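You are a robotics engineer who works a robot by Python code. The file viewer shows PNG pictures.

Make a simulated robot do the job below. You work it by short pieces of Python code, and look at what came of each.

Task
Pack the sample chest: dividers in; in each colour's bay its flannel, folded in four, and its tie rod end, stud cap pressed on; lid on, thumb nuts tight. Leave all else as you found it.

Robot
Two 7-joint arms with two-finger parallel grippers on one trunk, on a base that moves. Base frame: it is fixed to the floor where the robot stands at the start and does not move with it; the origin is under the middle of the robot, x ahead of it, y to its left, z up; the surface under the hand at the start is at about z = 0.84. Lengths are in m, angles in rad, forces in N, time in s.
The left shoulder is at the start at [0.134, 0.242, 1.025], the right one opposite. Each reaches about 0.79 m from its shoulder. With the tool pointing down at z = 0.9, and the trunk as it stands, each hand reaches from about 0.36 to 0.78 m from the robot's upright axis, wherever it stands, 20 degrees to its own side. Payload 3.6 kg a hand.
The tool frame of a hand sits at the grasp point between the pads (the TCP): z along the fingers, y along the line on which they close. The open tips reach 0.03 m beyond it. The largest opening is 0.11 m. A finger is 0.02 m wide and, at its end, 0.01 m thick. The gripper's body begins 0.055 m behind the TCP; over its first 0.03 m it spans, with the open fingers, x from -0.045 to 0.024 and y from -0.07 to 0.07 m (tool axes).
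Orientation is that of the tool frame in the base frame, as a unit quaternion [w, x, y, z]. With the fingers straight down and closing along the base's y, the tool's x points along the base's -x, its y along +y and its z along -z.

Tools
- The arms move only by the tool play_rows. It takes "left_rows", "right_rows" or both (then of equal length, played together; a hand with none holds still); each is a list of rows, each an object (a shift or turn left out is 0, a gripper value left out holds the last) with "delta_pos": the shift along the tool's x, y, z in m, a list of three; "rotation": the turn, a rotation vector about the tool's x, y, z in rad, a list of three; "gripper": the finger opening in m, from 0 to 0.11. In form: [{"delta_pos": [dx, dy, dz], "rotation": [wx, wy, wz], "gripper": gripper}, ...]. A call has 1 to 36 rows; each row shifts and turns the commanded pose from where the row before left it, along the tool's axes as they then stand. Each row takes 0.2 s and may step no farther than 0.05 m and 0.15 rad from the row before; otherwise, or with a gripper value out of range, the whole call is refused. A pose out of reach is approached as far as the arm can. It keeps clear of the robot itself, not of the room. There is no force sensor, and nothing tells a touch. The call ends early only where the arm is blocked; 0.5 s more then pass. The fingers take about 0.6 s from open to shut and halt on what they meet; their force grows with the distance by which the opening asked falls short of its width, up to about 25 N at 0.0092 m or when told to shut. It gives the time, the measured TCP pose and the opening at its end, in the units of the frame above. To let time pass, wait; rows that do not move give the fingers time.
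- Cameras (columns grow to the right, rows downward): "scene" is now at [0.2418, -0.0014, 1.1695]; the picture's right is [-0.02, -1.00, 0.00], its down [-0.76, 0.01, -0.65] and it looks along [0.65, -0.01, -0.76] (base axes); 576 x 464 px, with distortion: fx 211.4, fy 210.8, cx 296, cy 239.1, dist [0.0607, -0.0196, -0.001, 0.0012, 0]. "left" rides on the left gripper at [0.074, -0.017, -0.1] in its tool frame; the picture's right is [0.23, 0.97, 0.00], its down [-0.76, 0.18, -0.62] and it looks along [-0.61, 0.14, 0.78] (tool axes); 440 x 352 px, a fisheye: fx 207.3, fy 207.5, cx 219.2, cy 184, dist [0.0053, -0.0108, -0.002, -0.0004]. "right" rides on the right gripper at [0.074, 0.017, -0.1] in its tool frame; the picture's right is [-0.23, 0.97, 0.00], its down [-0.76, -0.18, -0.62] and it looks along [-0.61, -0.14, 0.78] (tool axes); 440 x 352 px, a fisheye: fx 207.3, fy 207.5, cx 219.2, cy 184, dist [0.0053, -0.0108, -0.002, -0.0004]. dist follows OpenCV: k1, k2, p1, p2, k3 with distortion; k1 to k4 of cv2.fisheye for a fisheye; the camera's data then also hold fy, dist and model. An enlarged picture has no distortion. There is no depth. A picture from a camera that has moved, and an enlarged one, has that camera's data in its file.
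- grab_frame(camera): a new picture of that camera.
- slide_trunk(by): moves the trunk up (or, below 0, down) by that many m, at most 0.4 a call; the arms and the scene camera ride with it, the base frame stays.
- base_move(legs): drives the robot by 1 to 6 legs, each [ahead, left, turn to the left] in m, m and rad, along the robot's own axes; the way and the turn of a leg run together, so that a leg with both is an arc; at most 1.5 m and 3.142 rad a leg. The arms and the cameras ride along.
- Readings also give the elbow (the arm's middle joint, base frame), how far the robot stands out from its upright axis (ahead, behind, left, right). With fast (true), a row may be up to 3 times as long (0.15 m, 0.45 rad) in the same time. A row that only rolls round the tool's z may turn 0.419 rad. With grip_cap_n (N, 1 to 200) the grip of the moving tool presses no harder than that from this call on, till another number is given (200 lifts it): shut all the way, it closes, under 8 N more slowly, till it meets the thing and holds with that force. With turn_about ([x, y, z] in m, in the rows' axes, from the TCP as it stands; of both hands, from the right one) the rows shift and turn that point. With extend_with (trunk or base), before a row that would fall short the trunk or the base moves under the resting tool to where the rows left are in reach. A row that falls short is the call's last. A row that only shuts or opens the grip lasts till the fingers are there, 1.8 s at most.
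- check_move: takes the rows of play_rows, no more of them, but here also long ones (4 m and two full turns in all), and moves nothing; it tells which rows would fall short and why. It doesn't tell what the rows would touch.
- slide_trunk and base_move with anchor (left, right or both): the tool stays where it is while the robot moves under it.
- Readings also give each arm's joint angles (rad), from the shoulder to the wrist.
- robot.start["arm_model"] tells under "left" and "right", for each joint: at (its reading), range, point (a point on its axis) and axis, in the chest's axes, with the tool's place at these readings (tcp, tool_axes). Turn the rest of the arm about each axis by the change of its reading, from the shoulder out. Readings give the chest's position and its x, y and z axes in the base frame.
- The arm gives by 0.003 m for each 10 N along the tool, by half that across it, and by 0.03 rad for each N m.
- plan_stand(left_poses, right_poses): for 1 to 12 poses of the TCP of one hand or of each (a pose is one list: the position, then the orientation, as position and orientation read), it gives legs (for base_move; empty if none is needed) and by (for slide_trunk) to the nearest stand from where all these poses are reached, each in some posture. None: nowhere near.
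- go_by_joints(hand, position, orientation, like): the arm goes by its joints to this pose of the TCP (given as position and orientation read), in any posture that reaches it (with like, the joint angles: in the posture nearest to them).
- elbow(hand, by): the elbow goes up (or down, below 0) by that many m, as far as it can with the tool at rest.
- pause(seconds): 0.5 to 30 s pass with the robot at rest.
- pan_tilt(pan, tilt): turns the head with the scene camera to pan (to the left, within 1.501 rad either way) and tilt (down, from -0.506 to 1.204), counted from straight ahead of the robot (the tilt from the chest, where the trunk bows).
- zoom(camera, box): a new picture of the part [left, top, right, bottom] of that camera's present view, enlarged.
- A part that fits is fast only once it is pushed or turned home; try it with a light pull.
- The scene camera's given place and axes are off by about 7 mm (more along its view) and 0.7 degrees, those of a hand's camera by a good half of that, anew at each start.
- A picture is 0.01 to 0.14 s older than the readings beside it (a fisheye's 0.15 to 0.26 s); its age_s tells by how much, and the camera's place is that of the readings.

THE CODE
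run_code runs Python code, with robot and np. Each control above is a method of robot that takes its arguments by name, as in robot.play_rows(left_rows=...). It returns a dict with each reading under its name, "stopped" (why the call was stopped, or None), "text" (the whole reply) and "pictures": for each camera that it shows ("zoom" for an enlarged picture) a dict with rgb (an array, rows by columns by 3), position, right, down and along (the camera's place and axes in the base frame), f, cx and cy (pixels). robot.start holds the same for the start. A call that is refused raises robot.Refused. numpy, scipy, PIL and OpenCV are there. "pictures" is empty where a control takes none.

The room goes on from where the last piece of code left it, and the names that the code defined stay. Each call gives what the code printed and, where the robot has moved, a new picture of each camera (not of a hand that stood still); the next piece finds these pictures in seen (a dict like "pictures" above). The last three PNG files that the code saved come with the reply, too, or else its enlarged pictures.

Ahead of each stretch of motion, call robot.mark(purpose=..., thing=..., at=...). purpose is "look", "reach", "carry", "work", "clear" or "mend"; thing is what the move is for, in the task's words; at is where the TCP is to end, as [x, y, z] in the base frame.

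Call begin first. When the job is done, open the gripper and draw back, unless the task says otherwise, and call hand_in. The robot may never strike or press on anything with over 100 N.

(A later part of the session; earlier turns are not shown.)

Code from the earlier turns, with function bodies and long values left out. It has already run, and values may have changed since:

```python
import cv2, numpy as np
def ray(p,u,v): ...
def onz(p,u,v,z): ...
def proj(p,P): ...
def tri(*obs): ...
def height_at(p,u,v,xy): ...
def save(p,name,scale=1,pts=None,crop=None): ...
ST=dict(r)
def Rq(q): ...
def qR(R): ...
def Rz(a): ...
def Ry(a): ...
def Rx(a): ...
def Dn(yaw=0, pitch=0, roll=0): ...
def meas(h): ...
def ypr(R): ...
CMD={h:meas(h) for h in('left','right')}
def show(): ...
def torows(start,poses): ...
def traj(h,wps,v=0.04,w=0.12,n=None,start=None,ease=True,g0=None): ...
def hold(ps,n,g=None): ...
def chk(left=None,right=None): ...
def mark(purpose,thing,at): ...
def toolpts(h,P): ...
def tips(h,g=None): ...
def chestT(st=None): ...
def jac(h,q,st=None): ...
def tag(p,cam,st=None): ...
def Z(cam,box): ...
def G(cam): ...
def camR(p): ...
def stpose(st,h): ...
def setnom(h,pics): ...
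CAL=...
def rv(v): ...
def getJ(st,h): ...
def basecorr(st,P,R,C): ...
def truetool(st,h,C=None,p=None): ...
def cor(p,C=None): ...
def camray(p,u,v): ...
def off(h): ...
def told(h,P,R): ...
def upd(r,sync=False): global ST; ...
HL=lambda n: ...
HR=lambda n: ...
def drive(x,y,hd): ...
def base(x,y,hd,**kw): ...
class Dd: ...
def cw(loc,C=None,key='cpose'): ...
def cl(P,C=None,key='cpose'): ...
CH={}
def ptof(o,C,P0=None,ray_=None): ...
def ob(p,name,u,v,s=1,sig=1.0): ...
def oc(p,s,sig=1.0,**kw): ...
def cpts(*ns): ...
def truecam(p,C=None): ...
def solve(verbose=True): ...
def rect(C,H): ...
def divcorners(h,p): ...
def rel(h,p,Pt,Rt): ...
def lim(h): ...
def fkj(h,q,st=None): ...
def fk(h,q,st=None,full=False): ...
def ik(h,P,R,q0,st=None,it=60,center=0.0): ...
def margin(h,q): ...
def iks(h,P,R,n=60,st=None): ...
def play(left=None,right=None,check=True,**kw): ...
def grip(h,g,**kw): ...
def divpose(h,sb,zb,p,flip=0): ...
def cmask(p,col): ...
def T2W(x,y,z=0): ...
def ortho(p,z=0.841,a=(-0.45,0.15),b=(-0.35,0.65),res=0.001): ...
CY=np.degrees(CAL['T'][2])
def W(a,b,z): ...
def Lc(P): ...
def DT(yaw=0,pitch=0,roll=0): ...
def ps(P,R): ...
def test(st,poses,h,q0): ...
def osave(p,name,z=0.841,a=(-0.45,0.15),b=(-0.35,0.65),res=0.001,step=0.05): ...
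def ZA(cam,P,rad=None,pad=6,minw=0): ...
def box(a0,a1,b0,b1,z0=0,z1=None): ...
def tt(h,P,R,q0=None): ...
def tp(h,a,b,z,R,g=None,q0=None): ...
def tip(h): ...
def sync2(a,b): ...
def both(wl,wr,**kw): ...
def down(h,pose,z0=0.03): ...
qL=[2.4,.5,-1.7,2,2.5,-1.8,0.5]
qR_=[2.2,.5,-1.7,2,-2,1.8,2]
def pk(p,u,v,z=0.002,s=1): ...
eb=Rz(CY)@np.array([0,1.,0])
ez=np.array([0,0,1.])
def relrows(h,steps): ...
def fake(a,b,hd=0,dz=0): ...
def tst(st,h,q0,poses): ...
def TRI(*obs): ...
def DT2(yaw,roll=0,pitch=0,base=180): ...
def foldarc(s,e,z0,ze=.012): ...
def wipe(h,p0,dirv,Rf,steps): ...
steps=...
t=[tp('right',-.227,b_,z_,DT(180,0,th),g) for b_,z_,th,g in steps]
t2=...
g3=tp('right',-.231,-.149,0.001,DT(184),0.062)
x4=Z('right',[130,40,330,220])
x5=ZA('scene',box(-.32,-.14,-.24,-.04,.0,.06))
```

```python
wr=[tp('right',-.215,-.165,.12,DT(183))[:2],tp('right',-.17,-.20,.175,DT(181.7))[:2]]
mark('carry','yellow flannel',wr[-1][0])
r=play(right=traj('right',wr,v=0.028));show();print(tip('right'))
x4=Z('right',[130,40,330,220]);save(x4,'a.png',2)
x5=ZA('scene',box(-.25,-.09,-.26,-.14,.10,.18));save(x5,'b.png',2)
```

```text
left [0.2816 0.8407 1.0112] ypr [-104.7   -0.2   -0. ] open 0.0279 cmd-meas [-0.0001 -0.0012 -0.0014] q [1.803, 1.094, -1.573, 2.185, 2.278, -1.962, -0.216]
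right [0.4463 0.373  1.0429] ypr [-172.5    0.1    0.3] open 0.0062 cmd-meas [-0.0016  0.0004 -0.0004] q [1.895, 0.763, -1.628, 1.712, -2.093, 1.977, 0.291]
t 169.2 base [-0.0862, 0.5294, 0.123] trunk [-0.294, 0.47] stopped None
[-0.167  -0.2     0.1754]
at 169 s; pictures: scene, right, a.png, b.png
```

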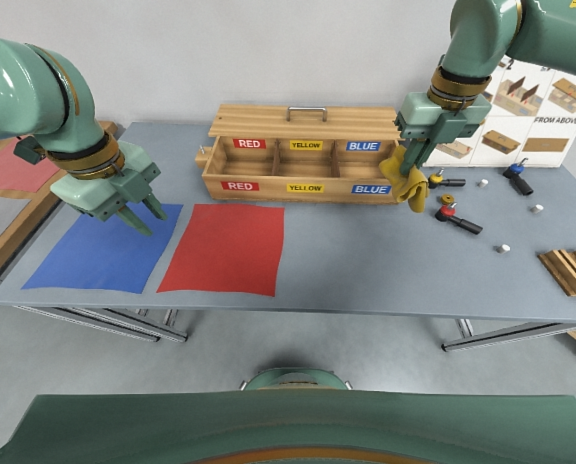

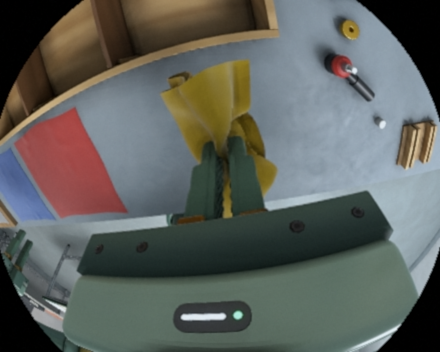

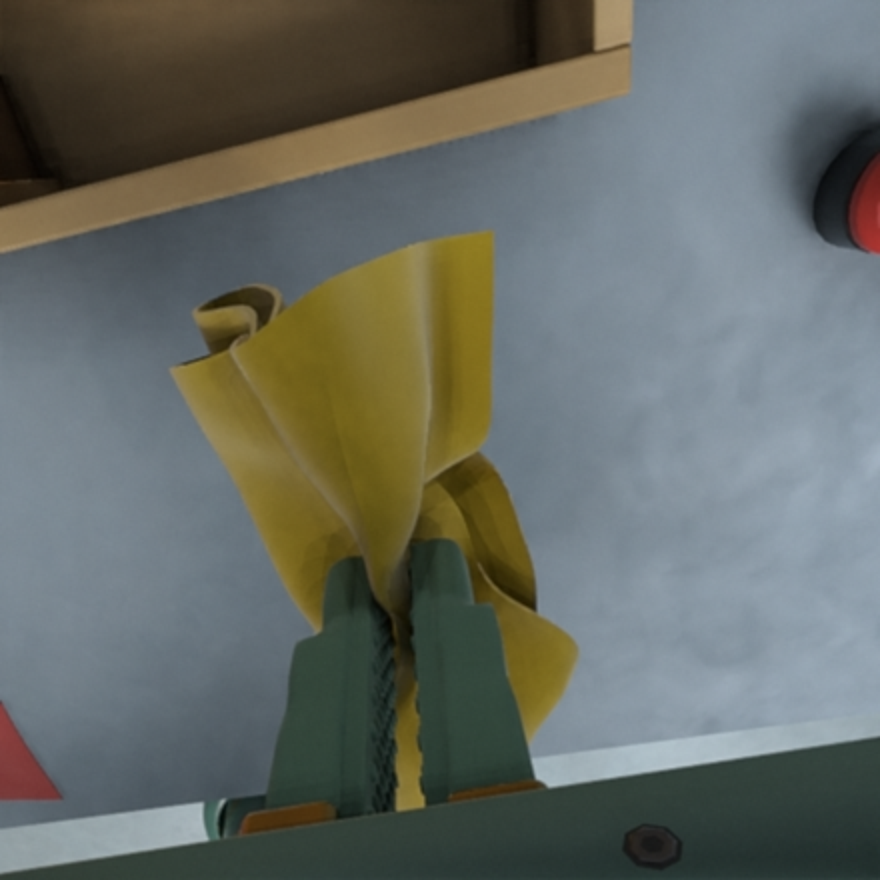

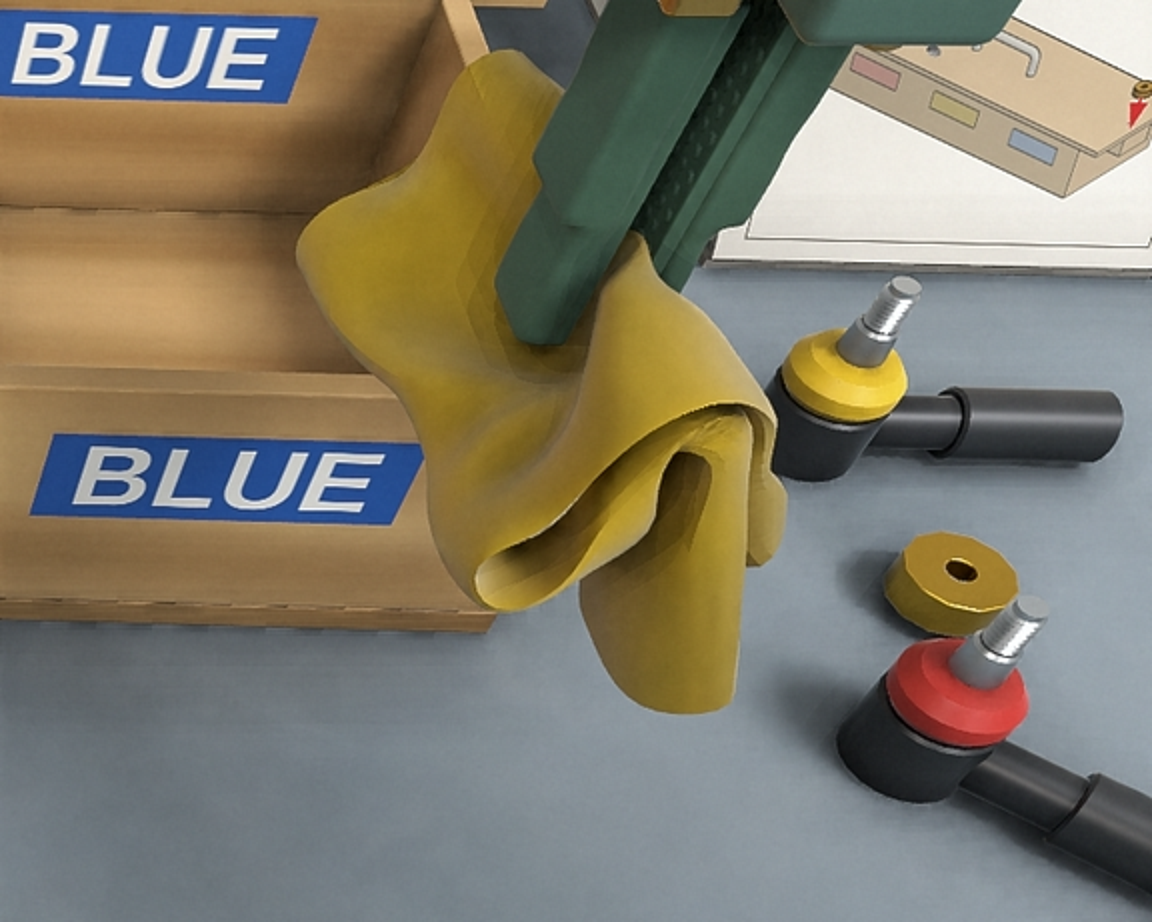

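```python
def baseT(a,b,hd=0,**kw):
    o=W(a,b,0);r=base(o[0],o[1],np.radians(CY+hd),**kw)
    x,y,h=ST['robot x, y, heading'];print('base at',Lc([x,y,0])[:2],np.degrees(h)-CY,r['stopped']);return r
mark('carry','yellow flannel',W(-.12,-.03,.205))
r=baseT(-.64,.19);show();print(tip('right'),tip('left'))
x2=ZA('scene',box(-.1,.1,-.31,.31,0,.11));save(x2,'b.png',2,proj(cor(x2),cpts(*CH)))
x5=ZA('scene',box(-.39,-.09,.04,.34));osave(x5,'a.png',a=(-0.42,-0.08),b=(0.02,0.37),res=0.0004)
```

```text
base at [-0.6383  0.1871] 0.4274658805935294 None
left [0.3191 1.0183 1.0107] ypr [-106.3   -0.1   -0.1] open 0.0279 cmd-meas [0. 0. 0.] q [1.803, 1.094, -1.573, 2.183, 2.278, -1.962, -0.216]
right [0.4707 0.547  1.0428] ypr [-174.    -0.1    0.6] open 0.0062 cmd-meas [0. 0. 0.] q [1.897, 0.761, -1.63, 1.717, -2.096, 1.979, 0.295]
t 171.3 base [-0.0566, 0.7145, 0.101] trunk [-0.293, 0.47] stopped None
[-0.1277 -0.0296  0.1753] [-0.2373  0.4552  0.1405]
at 171 s; pictures: scene, right, left, b.png, a.png
```

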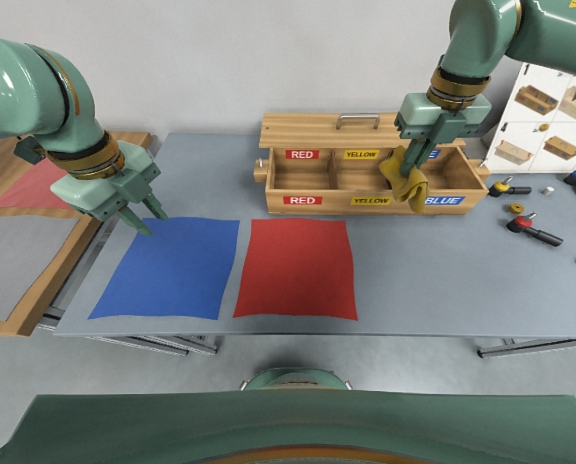

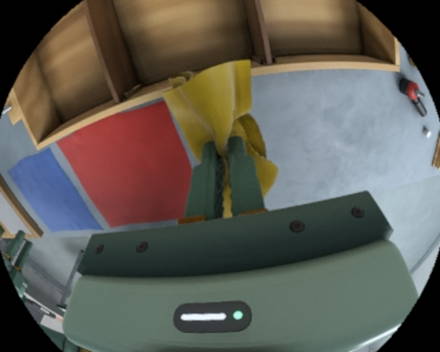

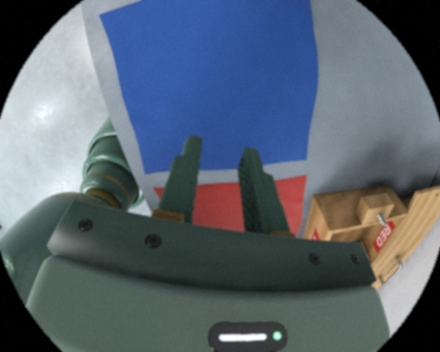

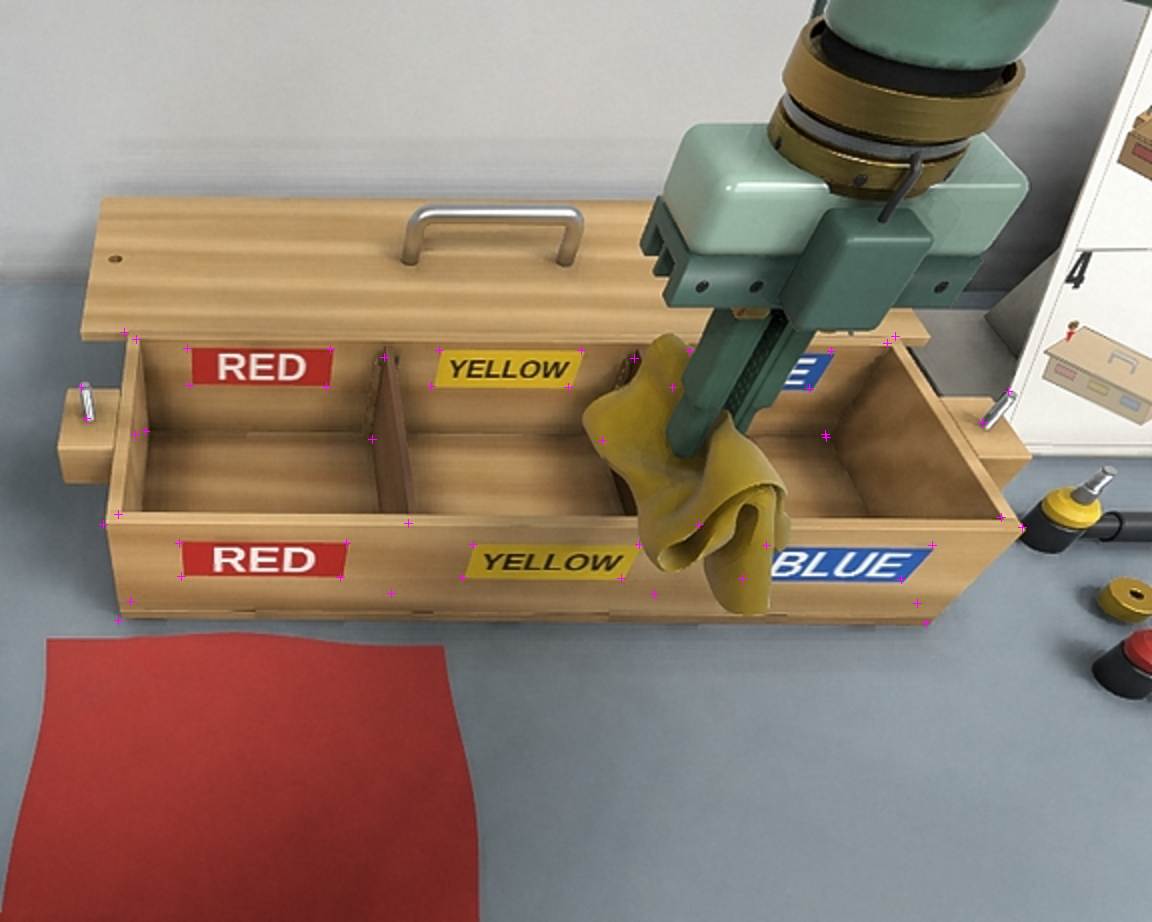

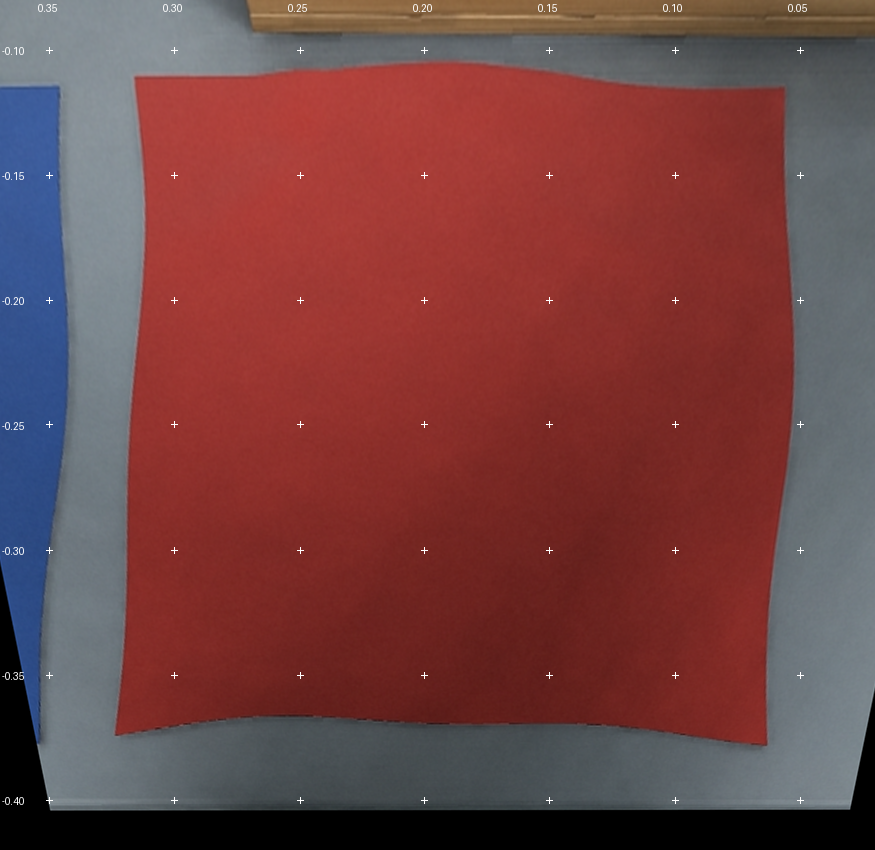

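```python
arc=[(-.04,-.036,.172),(0,-.04,.14),(0,-.045,.082),(0,-.03,.058),(0,.005,.038),(0,.022,.026)]
wr=[tp('right',a_,b_,z_,DT(180))[:2] for a_,b_,z_ in arc]
mark('carry','yellow flannel',tp('right',0,0.005,.013,DT(180))[0])
t=traj('right',wr[:2],v=0.035);t+=traj('right',wr[2:],v=0.016,start=t[-1][:2],ease=False)
r=play(right=t);show();print(tip('right'))
x4=Z('right',[110,20,350,220]);save(x4,'a.png',2)
x5=ZA('scene',box(-.09,.09,-.09,.09,.0,.1));save(x5,'b.png',1.5)
```

```text
left [0.3191 1.0173 1.0112] ypr [-106.3   -0.2   -0. ] open 0.0279 cmd-meas [ 0.      0.001  -0.0005] q [1.803, 1.094, -1.573, 2.183, 2.278, -1.962, -0.216]
right [0.5932 0.6105 0.8946] ypr [-174.2    0.1    0.6] open 0.0062 cmd-meas [ 0.0001  0.0004 -0.0001] q [1.602, 0.255, -1.672, 0.813, -2.082, 1.677, 0.052]
t 174.8 base [-0.0567, 0.714, 0.101] trunk [-0.293, 0.47] stopped None
[-0.0002  0.0216  0.0261]
at 175 s; pictures: scene, right, a.png, b.png
```

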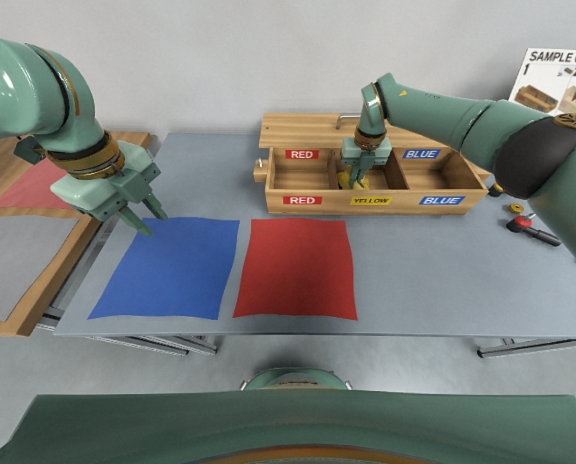

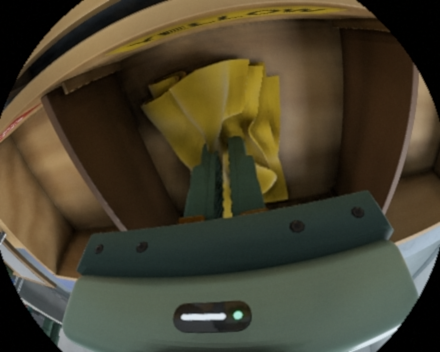

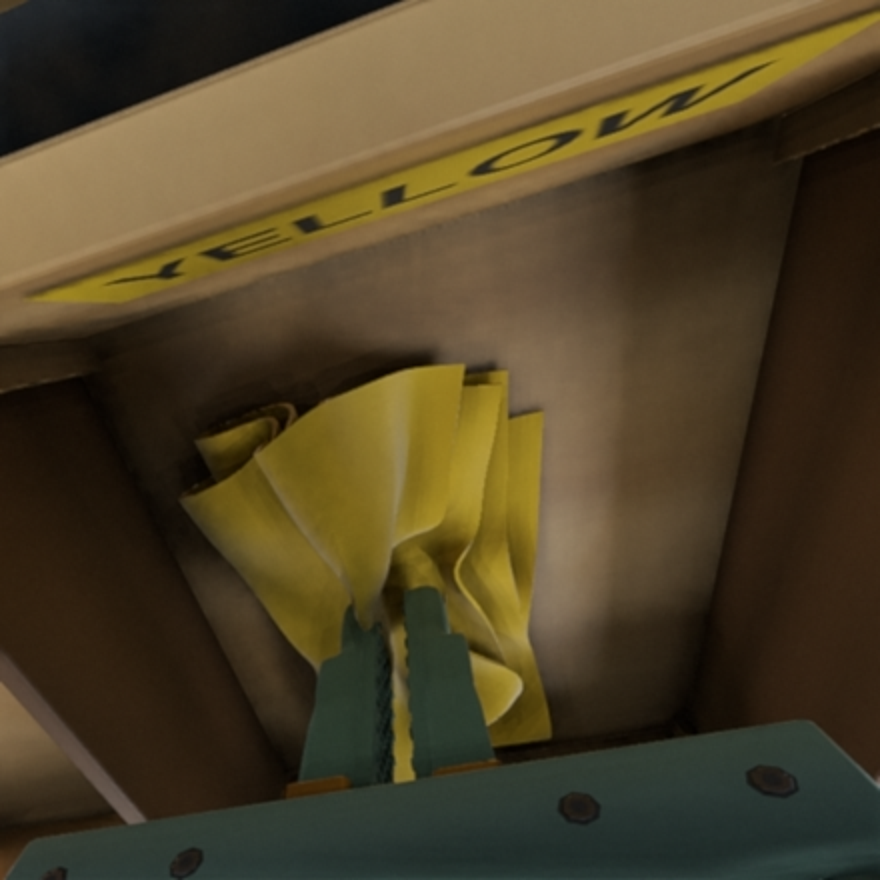

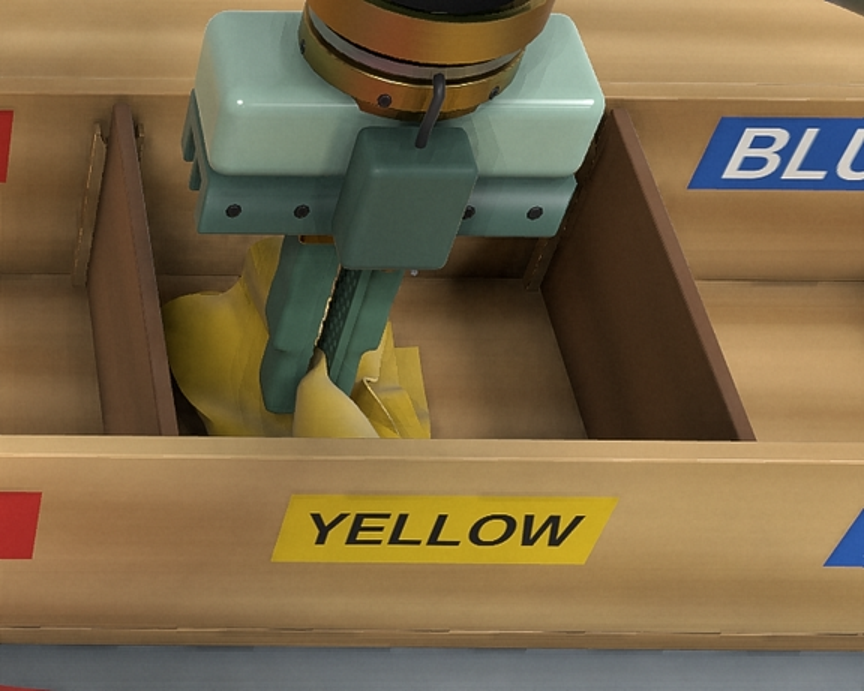

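```python
print([pk(x4,u,v,z,2).round(3) for u,v,z in((180,497,.02),(543,411,.011),(551,738,.012),(465,365,.025))])
P0,R0,_=tp('right',.004,.020,.0115,DT(180))
t=[(P0+ez*.008,R0,None),(P0+ez*.002,R0,None),(P0,R0,None)]
t+=[(P0-eb*(g-.006)/2,R0,g) for g in(.014,.026,.04,.052,.061)]
mark('work','yellow flannel',t[-1][0])
r=play(right=t+hold(t,1));show();print(tip('right'))
x4=Z('right',[110,20,350,220]);save(x4,'a.png',2)
x5=ZA('scene',box(-.09,.09,-.09,.09,.0,.1));save(x5,'b.png',1.5)
```

```text
[array([0.047, 0.071, 0.02 ]), array([ 0.043, -0.027,  0.011]), array([-0.075, -0.026,  0.012]), array([ 0.059, -0.007,  0.025])]
left [0.3187 1.0173 1.0113] ypr [-106.3   -0.1   -0.1] open 0.0279 cmd-meas [ 0.0004  0.001  -0.0006] q [1.803, 1.094, -1.573, 2.183, 2.278, -1.962, -0.216]
right [0.5993 0.582  0.8815] ypr [-174.2    0.1    0.3] open 0.0601 cmd-meas [ 0.0008 -0.     -0.0013] q [1.578, 0.293, -1.67, 0.784, -2.068, 1.644, -0.003]
t 176.8 base [-0.0567, 0.714, 0.101] trunk [-0.293, 0.47] stopped None
[ 0.0032 -0.0073  0.0129]
at 177 s; pictures: scene, right, a.png, b.png
```

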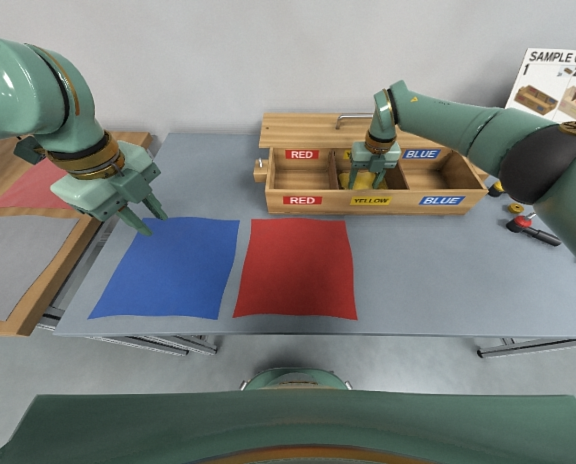

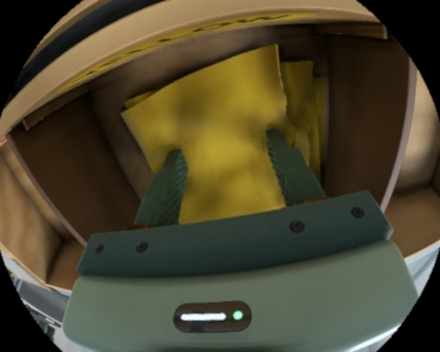

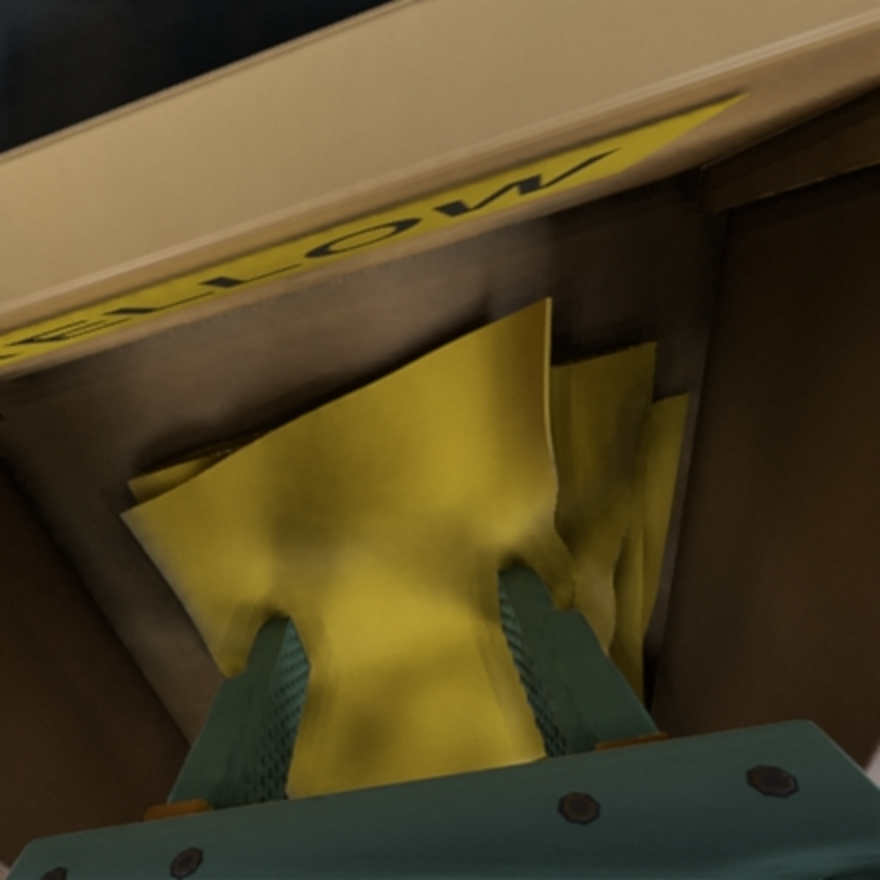

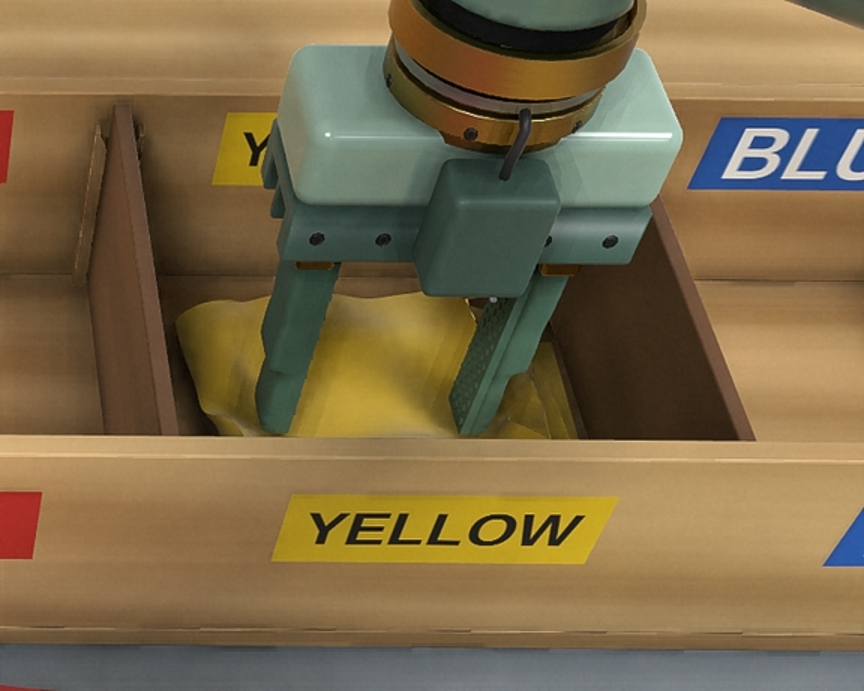

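```python
p0,R0=CMD['right']
mark('clear','yellow flannel',p0+ez*.09)
r=play(right=[(p0+ez*z,R0,None) for z in(.012,.04,.07,.085)]);print(tip('right'))
x4=Z('right',[120,40,330,200]);save(x4,'a.png',2.2);osave(x4,'c.png',z=.857,a=(-0.1,0.1),b=(-0.1,0.1),res=0.00025,step=.02)
x5=ZA('scene',box(-.09,.09,-.09,.09,.0,.1));save(x5,'b.png',1.5)
```

```text
[ 0.0031 -0.0086  0.0973]
at 178 s; pictures: scene, right, a.png, c.png, b.png
```

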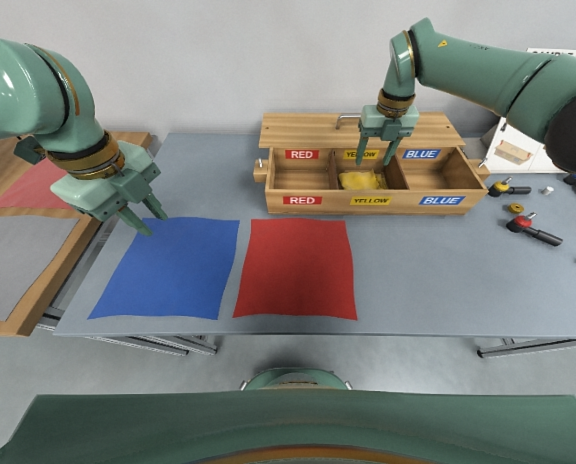

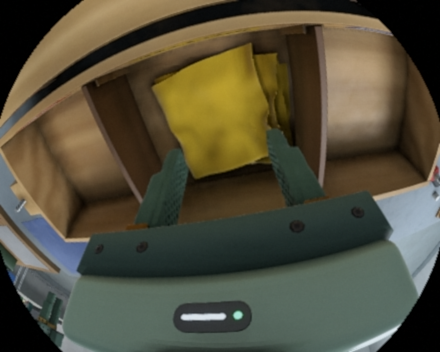

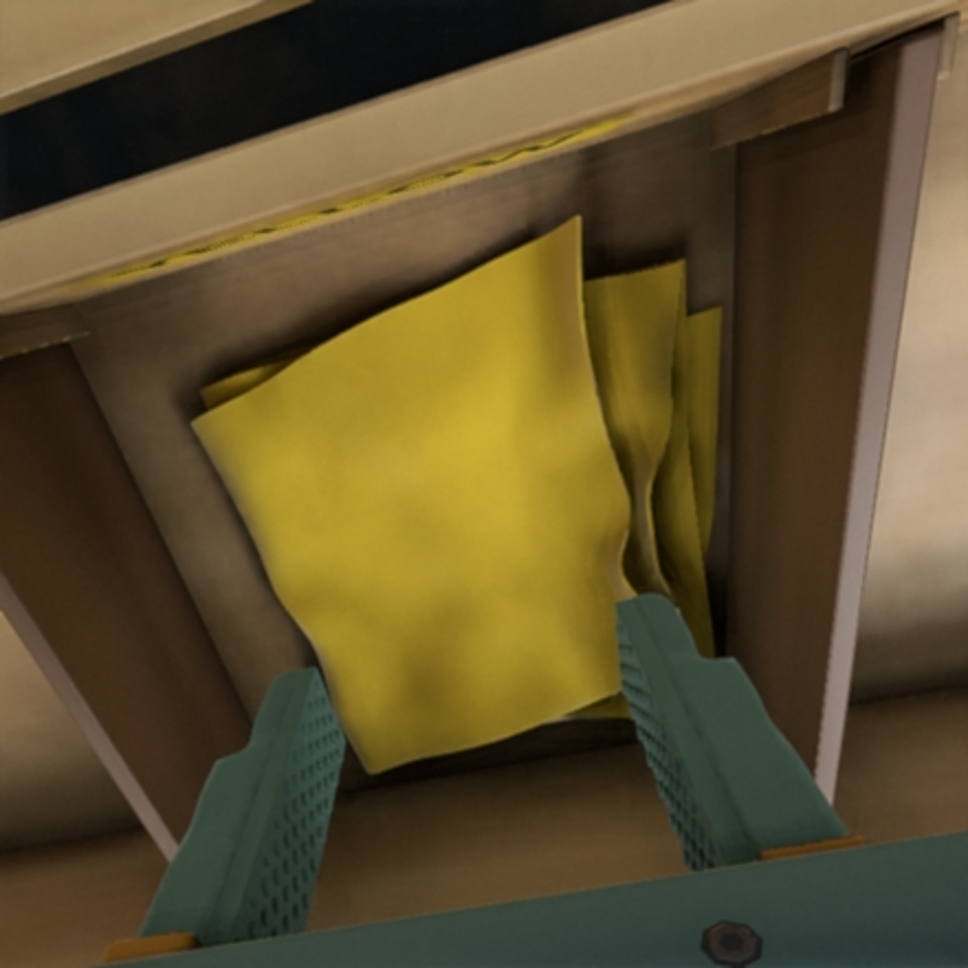

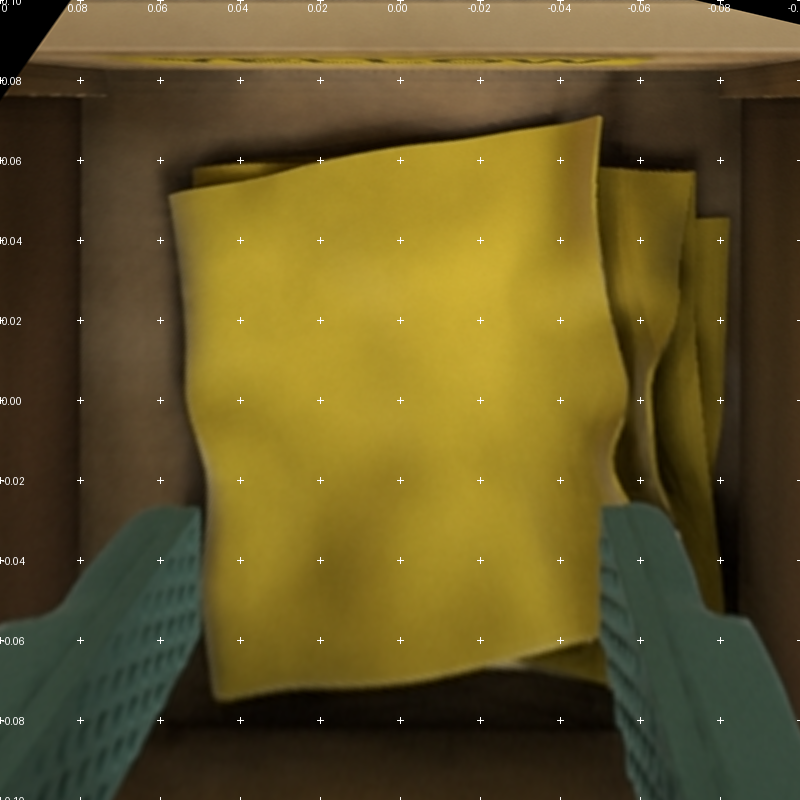

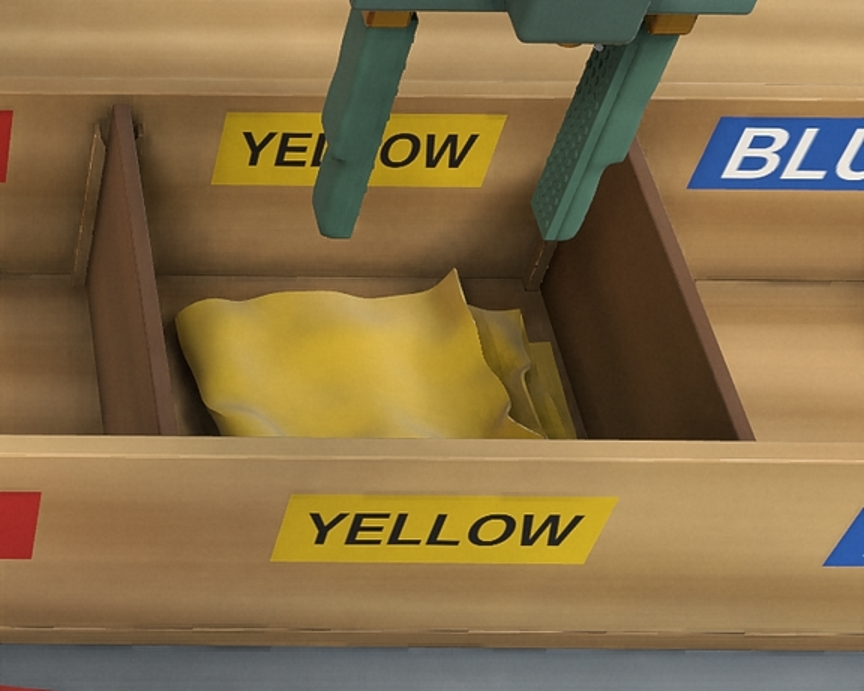

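```python
print('c4',TRI((x4,580,214,2.2),(x5,455,268,1.5)))
print('c3',TRI((x4,685,260,2.2),(x5,521,310,1.5)))
print('c1',TRI((x4,722,308,2.2),(x5,551,341,1.5)))
print('fold far',TRI((x4,191,423,2.2),(x5,177,317,1.5)))
x6=Z('right',[235,35,305,105]);save(x6,'a.png',2)
x7=ZA('scene',box(.0,.08,-.09,-.02,.01,.04));save(x7,'b.png',1.5)
```

```text
c4 (array([ 0.0716, -0.0486,  0.0243]), [0.0008, 0.0008])
c3 (array([ 0.0571, -0.0731,  0.0168]), [0.0008, 0.0008])
c1 (array([ 0.0447, -0.083 ,  0.0127]), [0.0007, 0.0007])
fold far (array([0.0514, 0.0582, 0.0172]), [0.0006, 0.0006])
at 178 s; pictures: a.png, b.png
```

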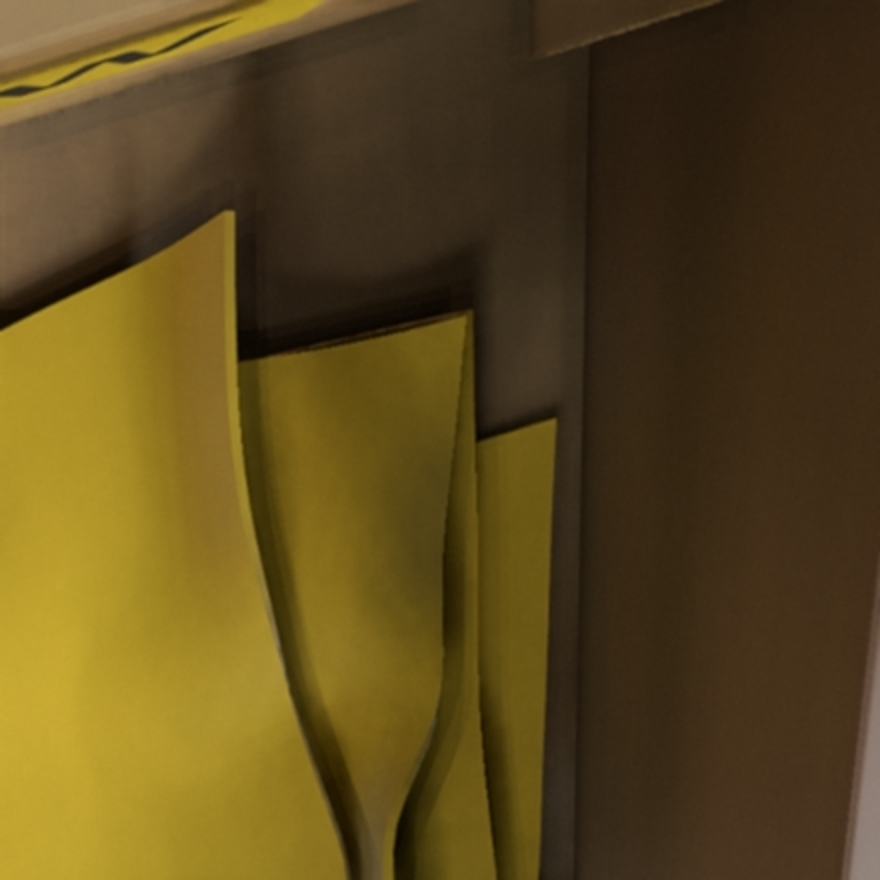

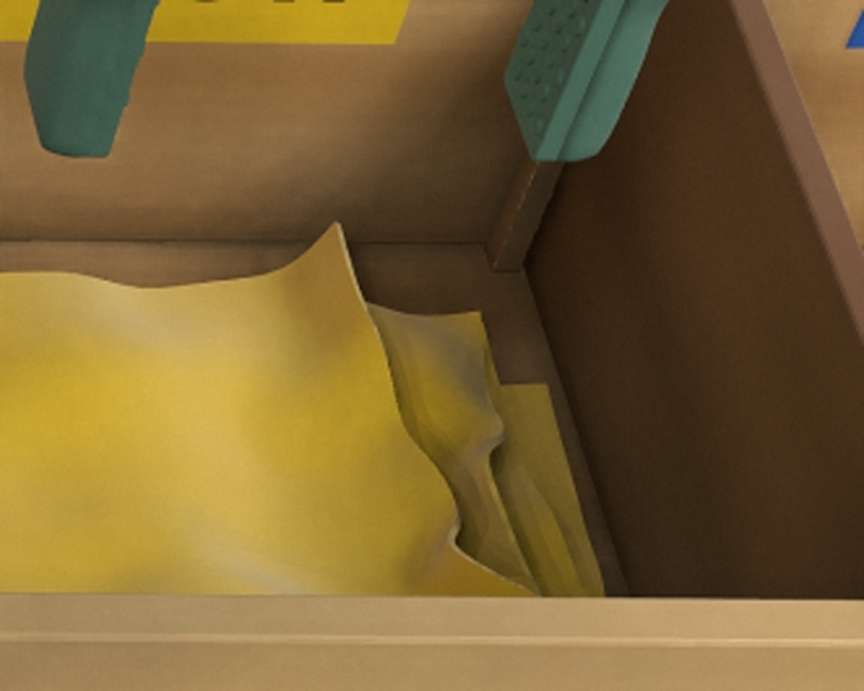

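```python
gl=tp('left',-.3615,.310,-.001,DT(-90),0.031,qL);gr=tp('right',-.3685,.077,-.001,DT(90),0.031,qR_)
wl=[(W(-.33,.35,.11),DT(-95),0.031),(gl[0]+[0,0,.03],gl[1],0.031)]
wr=[(W(-.10,0.0,.155),DT(160),0.05),(W(-.27,.05,.135),DT(115),0.031),(gr[0]+[0,0,.03],gr[1],0.031)]
a,b=both(wl,wr,v=0.045,w=0.14)
mark('reach','red flannel',gr[0])
r=play(left=a+down('left',gl),right=b+down('right',gr));show();print(tip('left'),tip('right'))
x3=Z('left',[160,100,290,200]);x4=Z('right',[160,100,290,200]);save(x3,'a.png',1.5);save(x4,'b.png',1.5)
```

```text
left [0.2088 0.8593 0.8716] ypr [-84.7   0.3   0.3] open 0.031 cmd-meas [-0.0004  0.0016 -0.0026] q [1.508, 0.613, -1.864, 2.435, 1.658, -1.731, 0.834]
right [0.219  0.6287 0.8705] ypr [95.7 -0.1 -0.1] open 0.0313 cmd-meas [ 0.0009  0.0007 -0.0028] q [1.22, 0.614, -1.611, 2.454, -2.791, 2.07, 2.686]
t 181.5 base [-0.0567, 0.714, 0.101] trunk [-0.293, 0.47] stopped None
[-0.3614  0.3082  0.0015] [-0.3694  0.0756  0.0015]
at 181 s; pictures: scene, right, left, a.png, b.png
```

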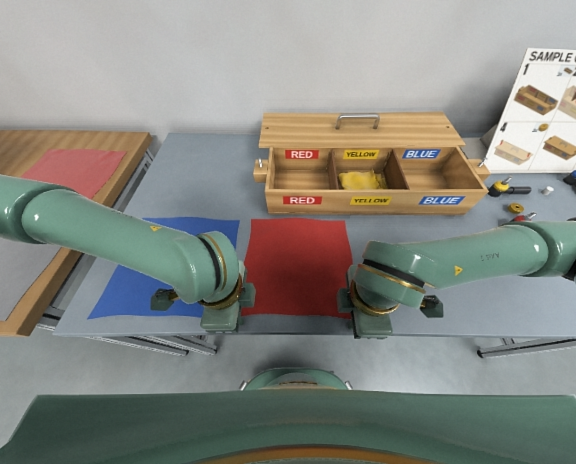

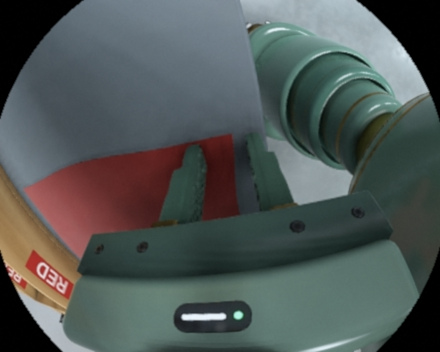

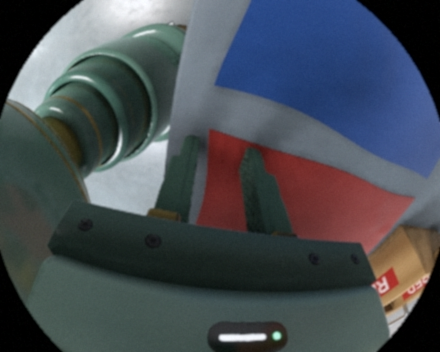

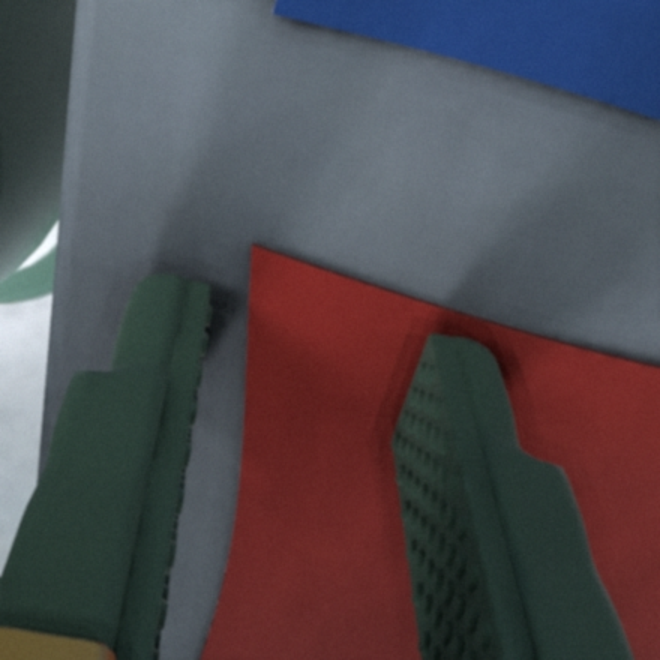

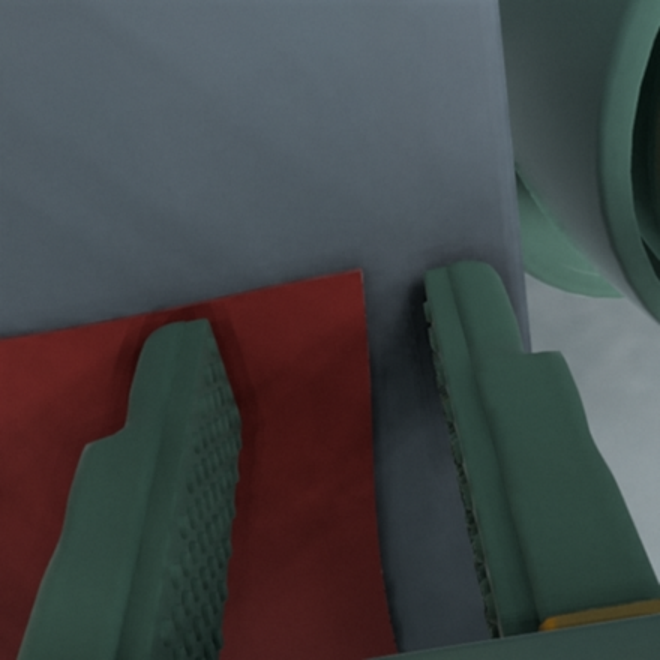

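```python
mark('work','red flannel',list(gr[0]))
r=play(left=[(gl[0],gl[1],g) for g in(.016,0,0)],right=[(gr[0],gr[1],g) for g in(.016,0,0)],check=False)
show()
print(Lc(tip('left')),Lc(tip('right')))
import inspect
```

```text
left [0.2089 0.8588 0.8716] ypr [-85.1   0.4   0.7] open 0.0022 cmd-meas [-0.0005  0.0021 -0.0026] q [1.51, 0.609, -1.866, 2.442, 1.651, -1.735, 0.843]
right [0.2195 0.6291 0.8706] ypr [95.8 -0.2  0. ] open 0.0015 cmd-meas [ 0.0004  0.0003 -0.0029] q [1.222, 0.614, -1.607, 2.454, -2.787, 2.07, 2.684]
t 183.0 base [-0.0567, 0.714, 0.101] trunk [-0.293, 0.47] stopped None
[-0.9795 -0.1895 -0.8382] [-1.0088 -0.4195 -0.8381]
at 183 s; pictures: scene, right, left
```

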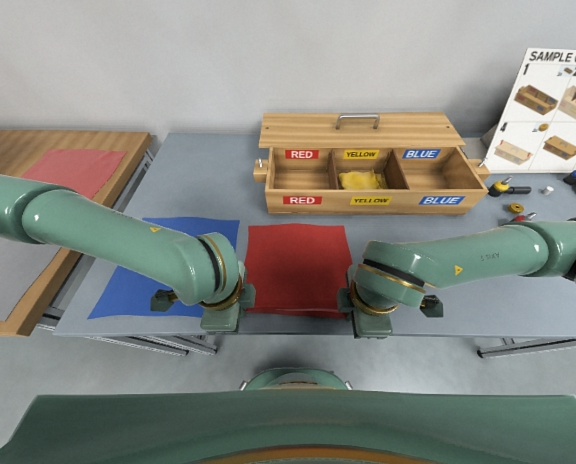

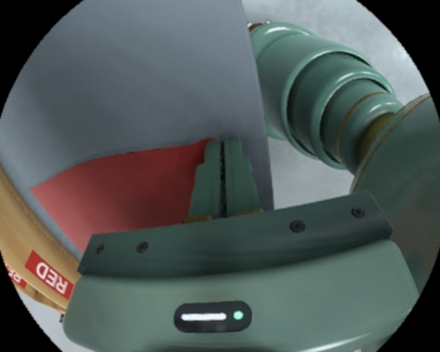

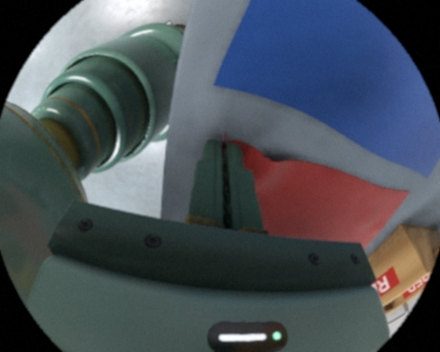

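```python
print(tip('left'),tip('right'))
p1=Z('right',[160,100,290,230]);save(p1,'a.png')
p2=Z('left',[160,100,290,230]);save(p2,'b.png')
p=ZA('scene',[W(-.42,0,0),W(-.42,.38,0),W(-.08,0,0),W(-.08,.38,0)])
osave(p,'c.png',CAL['T'][3] if len(CAL['T'])>3 else 0.8398,(-.42,-.08),(0,.38))
```

```text
[-0.3612  0.3076  0.0015] [-0.3689  0.0759  0.0016]
at 183 s; pictures: a.png, b.png, c.png
```

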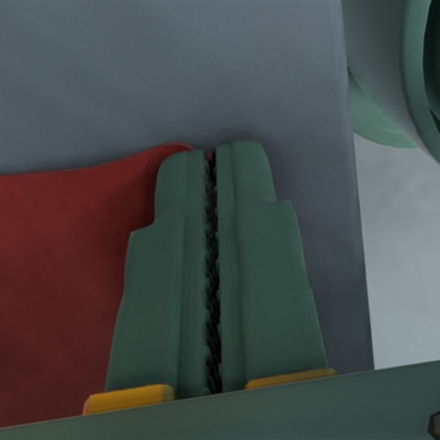

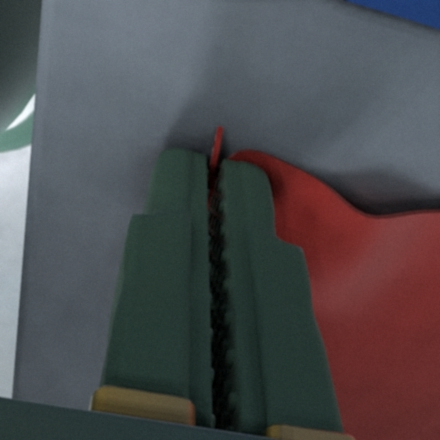

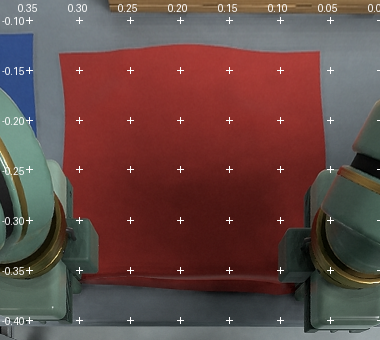

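```python
bl,br=0.3076,0.0759
arc=[(-.352,.025),(-.315,.068),(-.258,.092),(-.205,.068),(-.174,.030)]
RL_,RR_=DT(-90,0,0),DT(90,0,0)
wl=[tp('left',a,bl-0.001*min(i,2),z,RL_) for i,(a,z) in enumerate(arc)]+[tp('left',-.159,bl-.002,.011,RL_)]
wr=[tp('right',a,br,z,RR_) for i,(a,z) in enumerate(arc)]+[tp('right',-.155,br-.001,.011,RR_)]
TL,TR=both(wl,wr,v=0.022)
print(len(TL)); print(chk(TL,TR))
mark('work','red flannel',list(wr[-1][0]))
k=6
r=play(left=TL[:k],right=TR[:k]);show();print(tip('left'),tip('right'))
```

```text
14
every row is in reach
{'stopped': None, 'text': 'every row is in reach', 'every row is in reach': '', 'pictures': {}}
left [0.2852 0.8636 0.9562] ypr [-84.9   0.1   0.6] open 0.0022 cmd-meas [ 0.0001  0.0008 -0.0007] q [1.74, 0.632, -1.695, 2.272, 2.047, -1.777, 0.616]
right [0.303  0.6358 0.9525] ypr [95.7 -0.3  0.2] open 0.0015 cmd-meas [0.0003 0.0012 0.0008] q [1.44, 0.618, -1.396, 2.274, -2.487, 2.147, 2.445]
t 185.2 base [-0.0567, 0.714, 0.101] trunk [-0.293, 0.47] stopped None
[-0.2847  0.3052  0.086 ] [-0.2857  0.0746  0.0843]
at 185 s; pictures: scene, right, left
```

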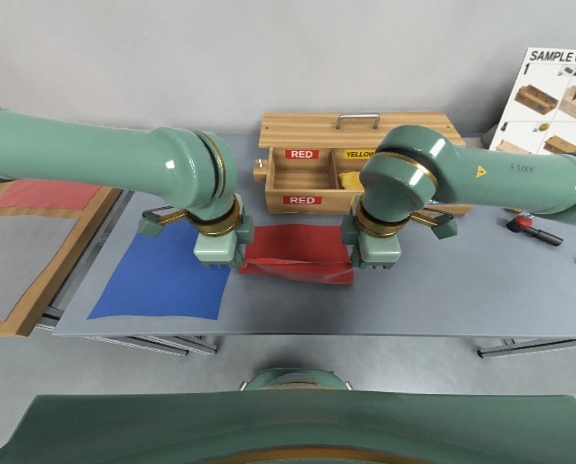

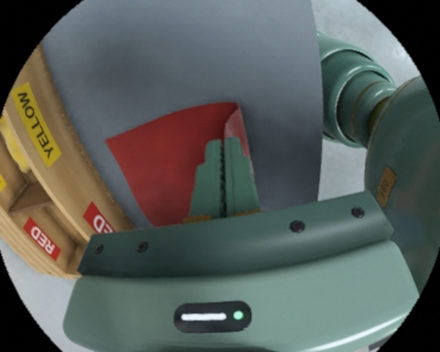

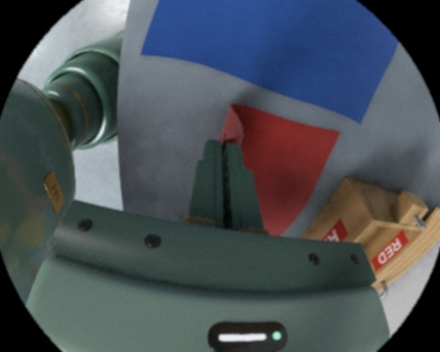

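```python
r=play(left=TL[k:],right=TR[k:]);show();print(tip('left'),tip('right'))
p1=Z('right',[120,60,320,260]);save(p1,'a.png')
p2=Z('left',[130,60,330,260]);save(p2,'b.png')
p=ZA('scene',[W(-.32,0,0),W(-.32,.38,0),W(-.08,0,0),W(-.08,.38,0)])
osave(p,'c.png',0.8398,(-.32,-.08),(0,.38),0.0006)
```

```text
left [0.4107 0.8748 0.8821] ypr [-84.9   0.    0.3] open 0.0022 cmd-meas [-0.0004  0.0009 -0.001 ] q [1.534, 0.518, -1.649, 1.721, 1.894, -1.709, 0.168]
right [0.4333 0.648  0.879 ] ypr [95.8 -0.5  0.2] open 0.0015 cmd-meas [-0.0004  0.0009  0.    ] q [1.377, 0.508, -1.449, 1.705, -2.492, 1.908, 2.131]
t 187.9 base [-0.0567, 0.714, 0.101] trunk [-0.293, 0.47] stopped None
[-0.1586  0.3047  0.012 ] [-0.1548  0.0737  0.0109]
at 188 s; pictures: scene, right, left, a.png, b.png, c.png
```

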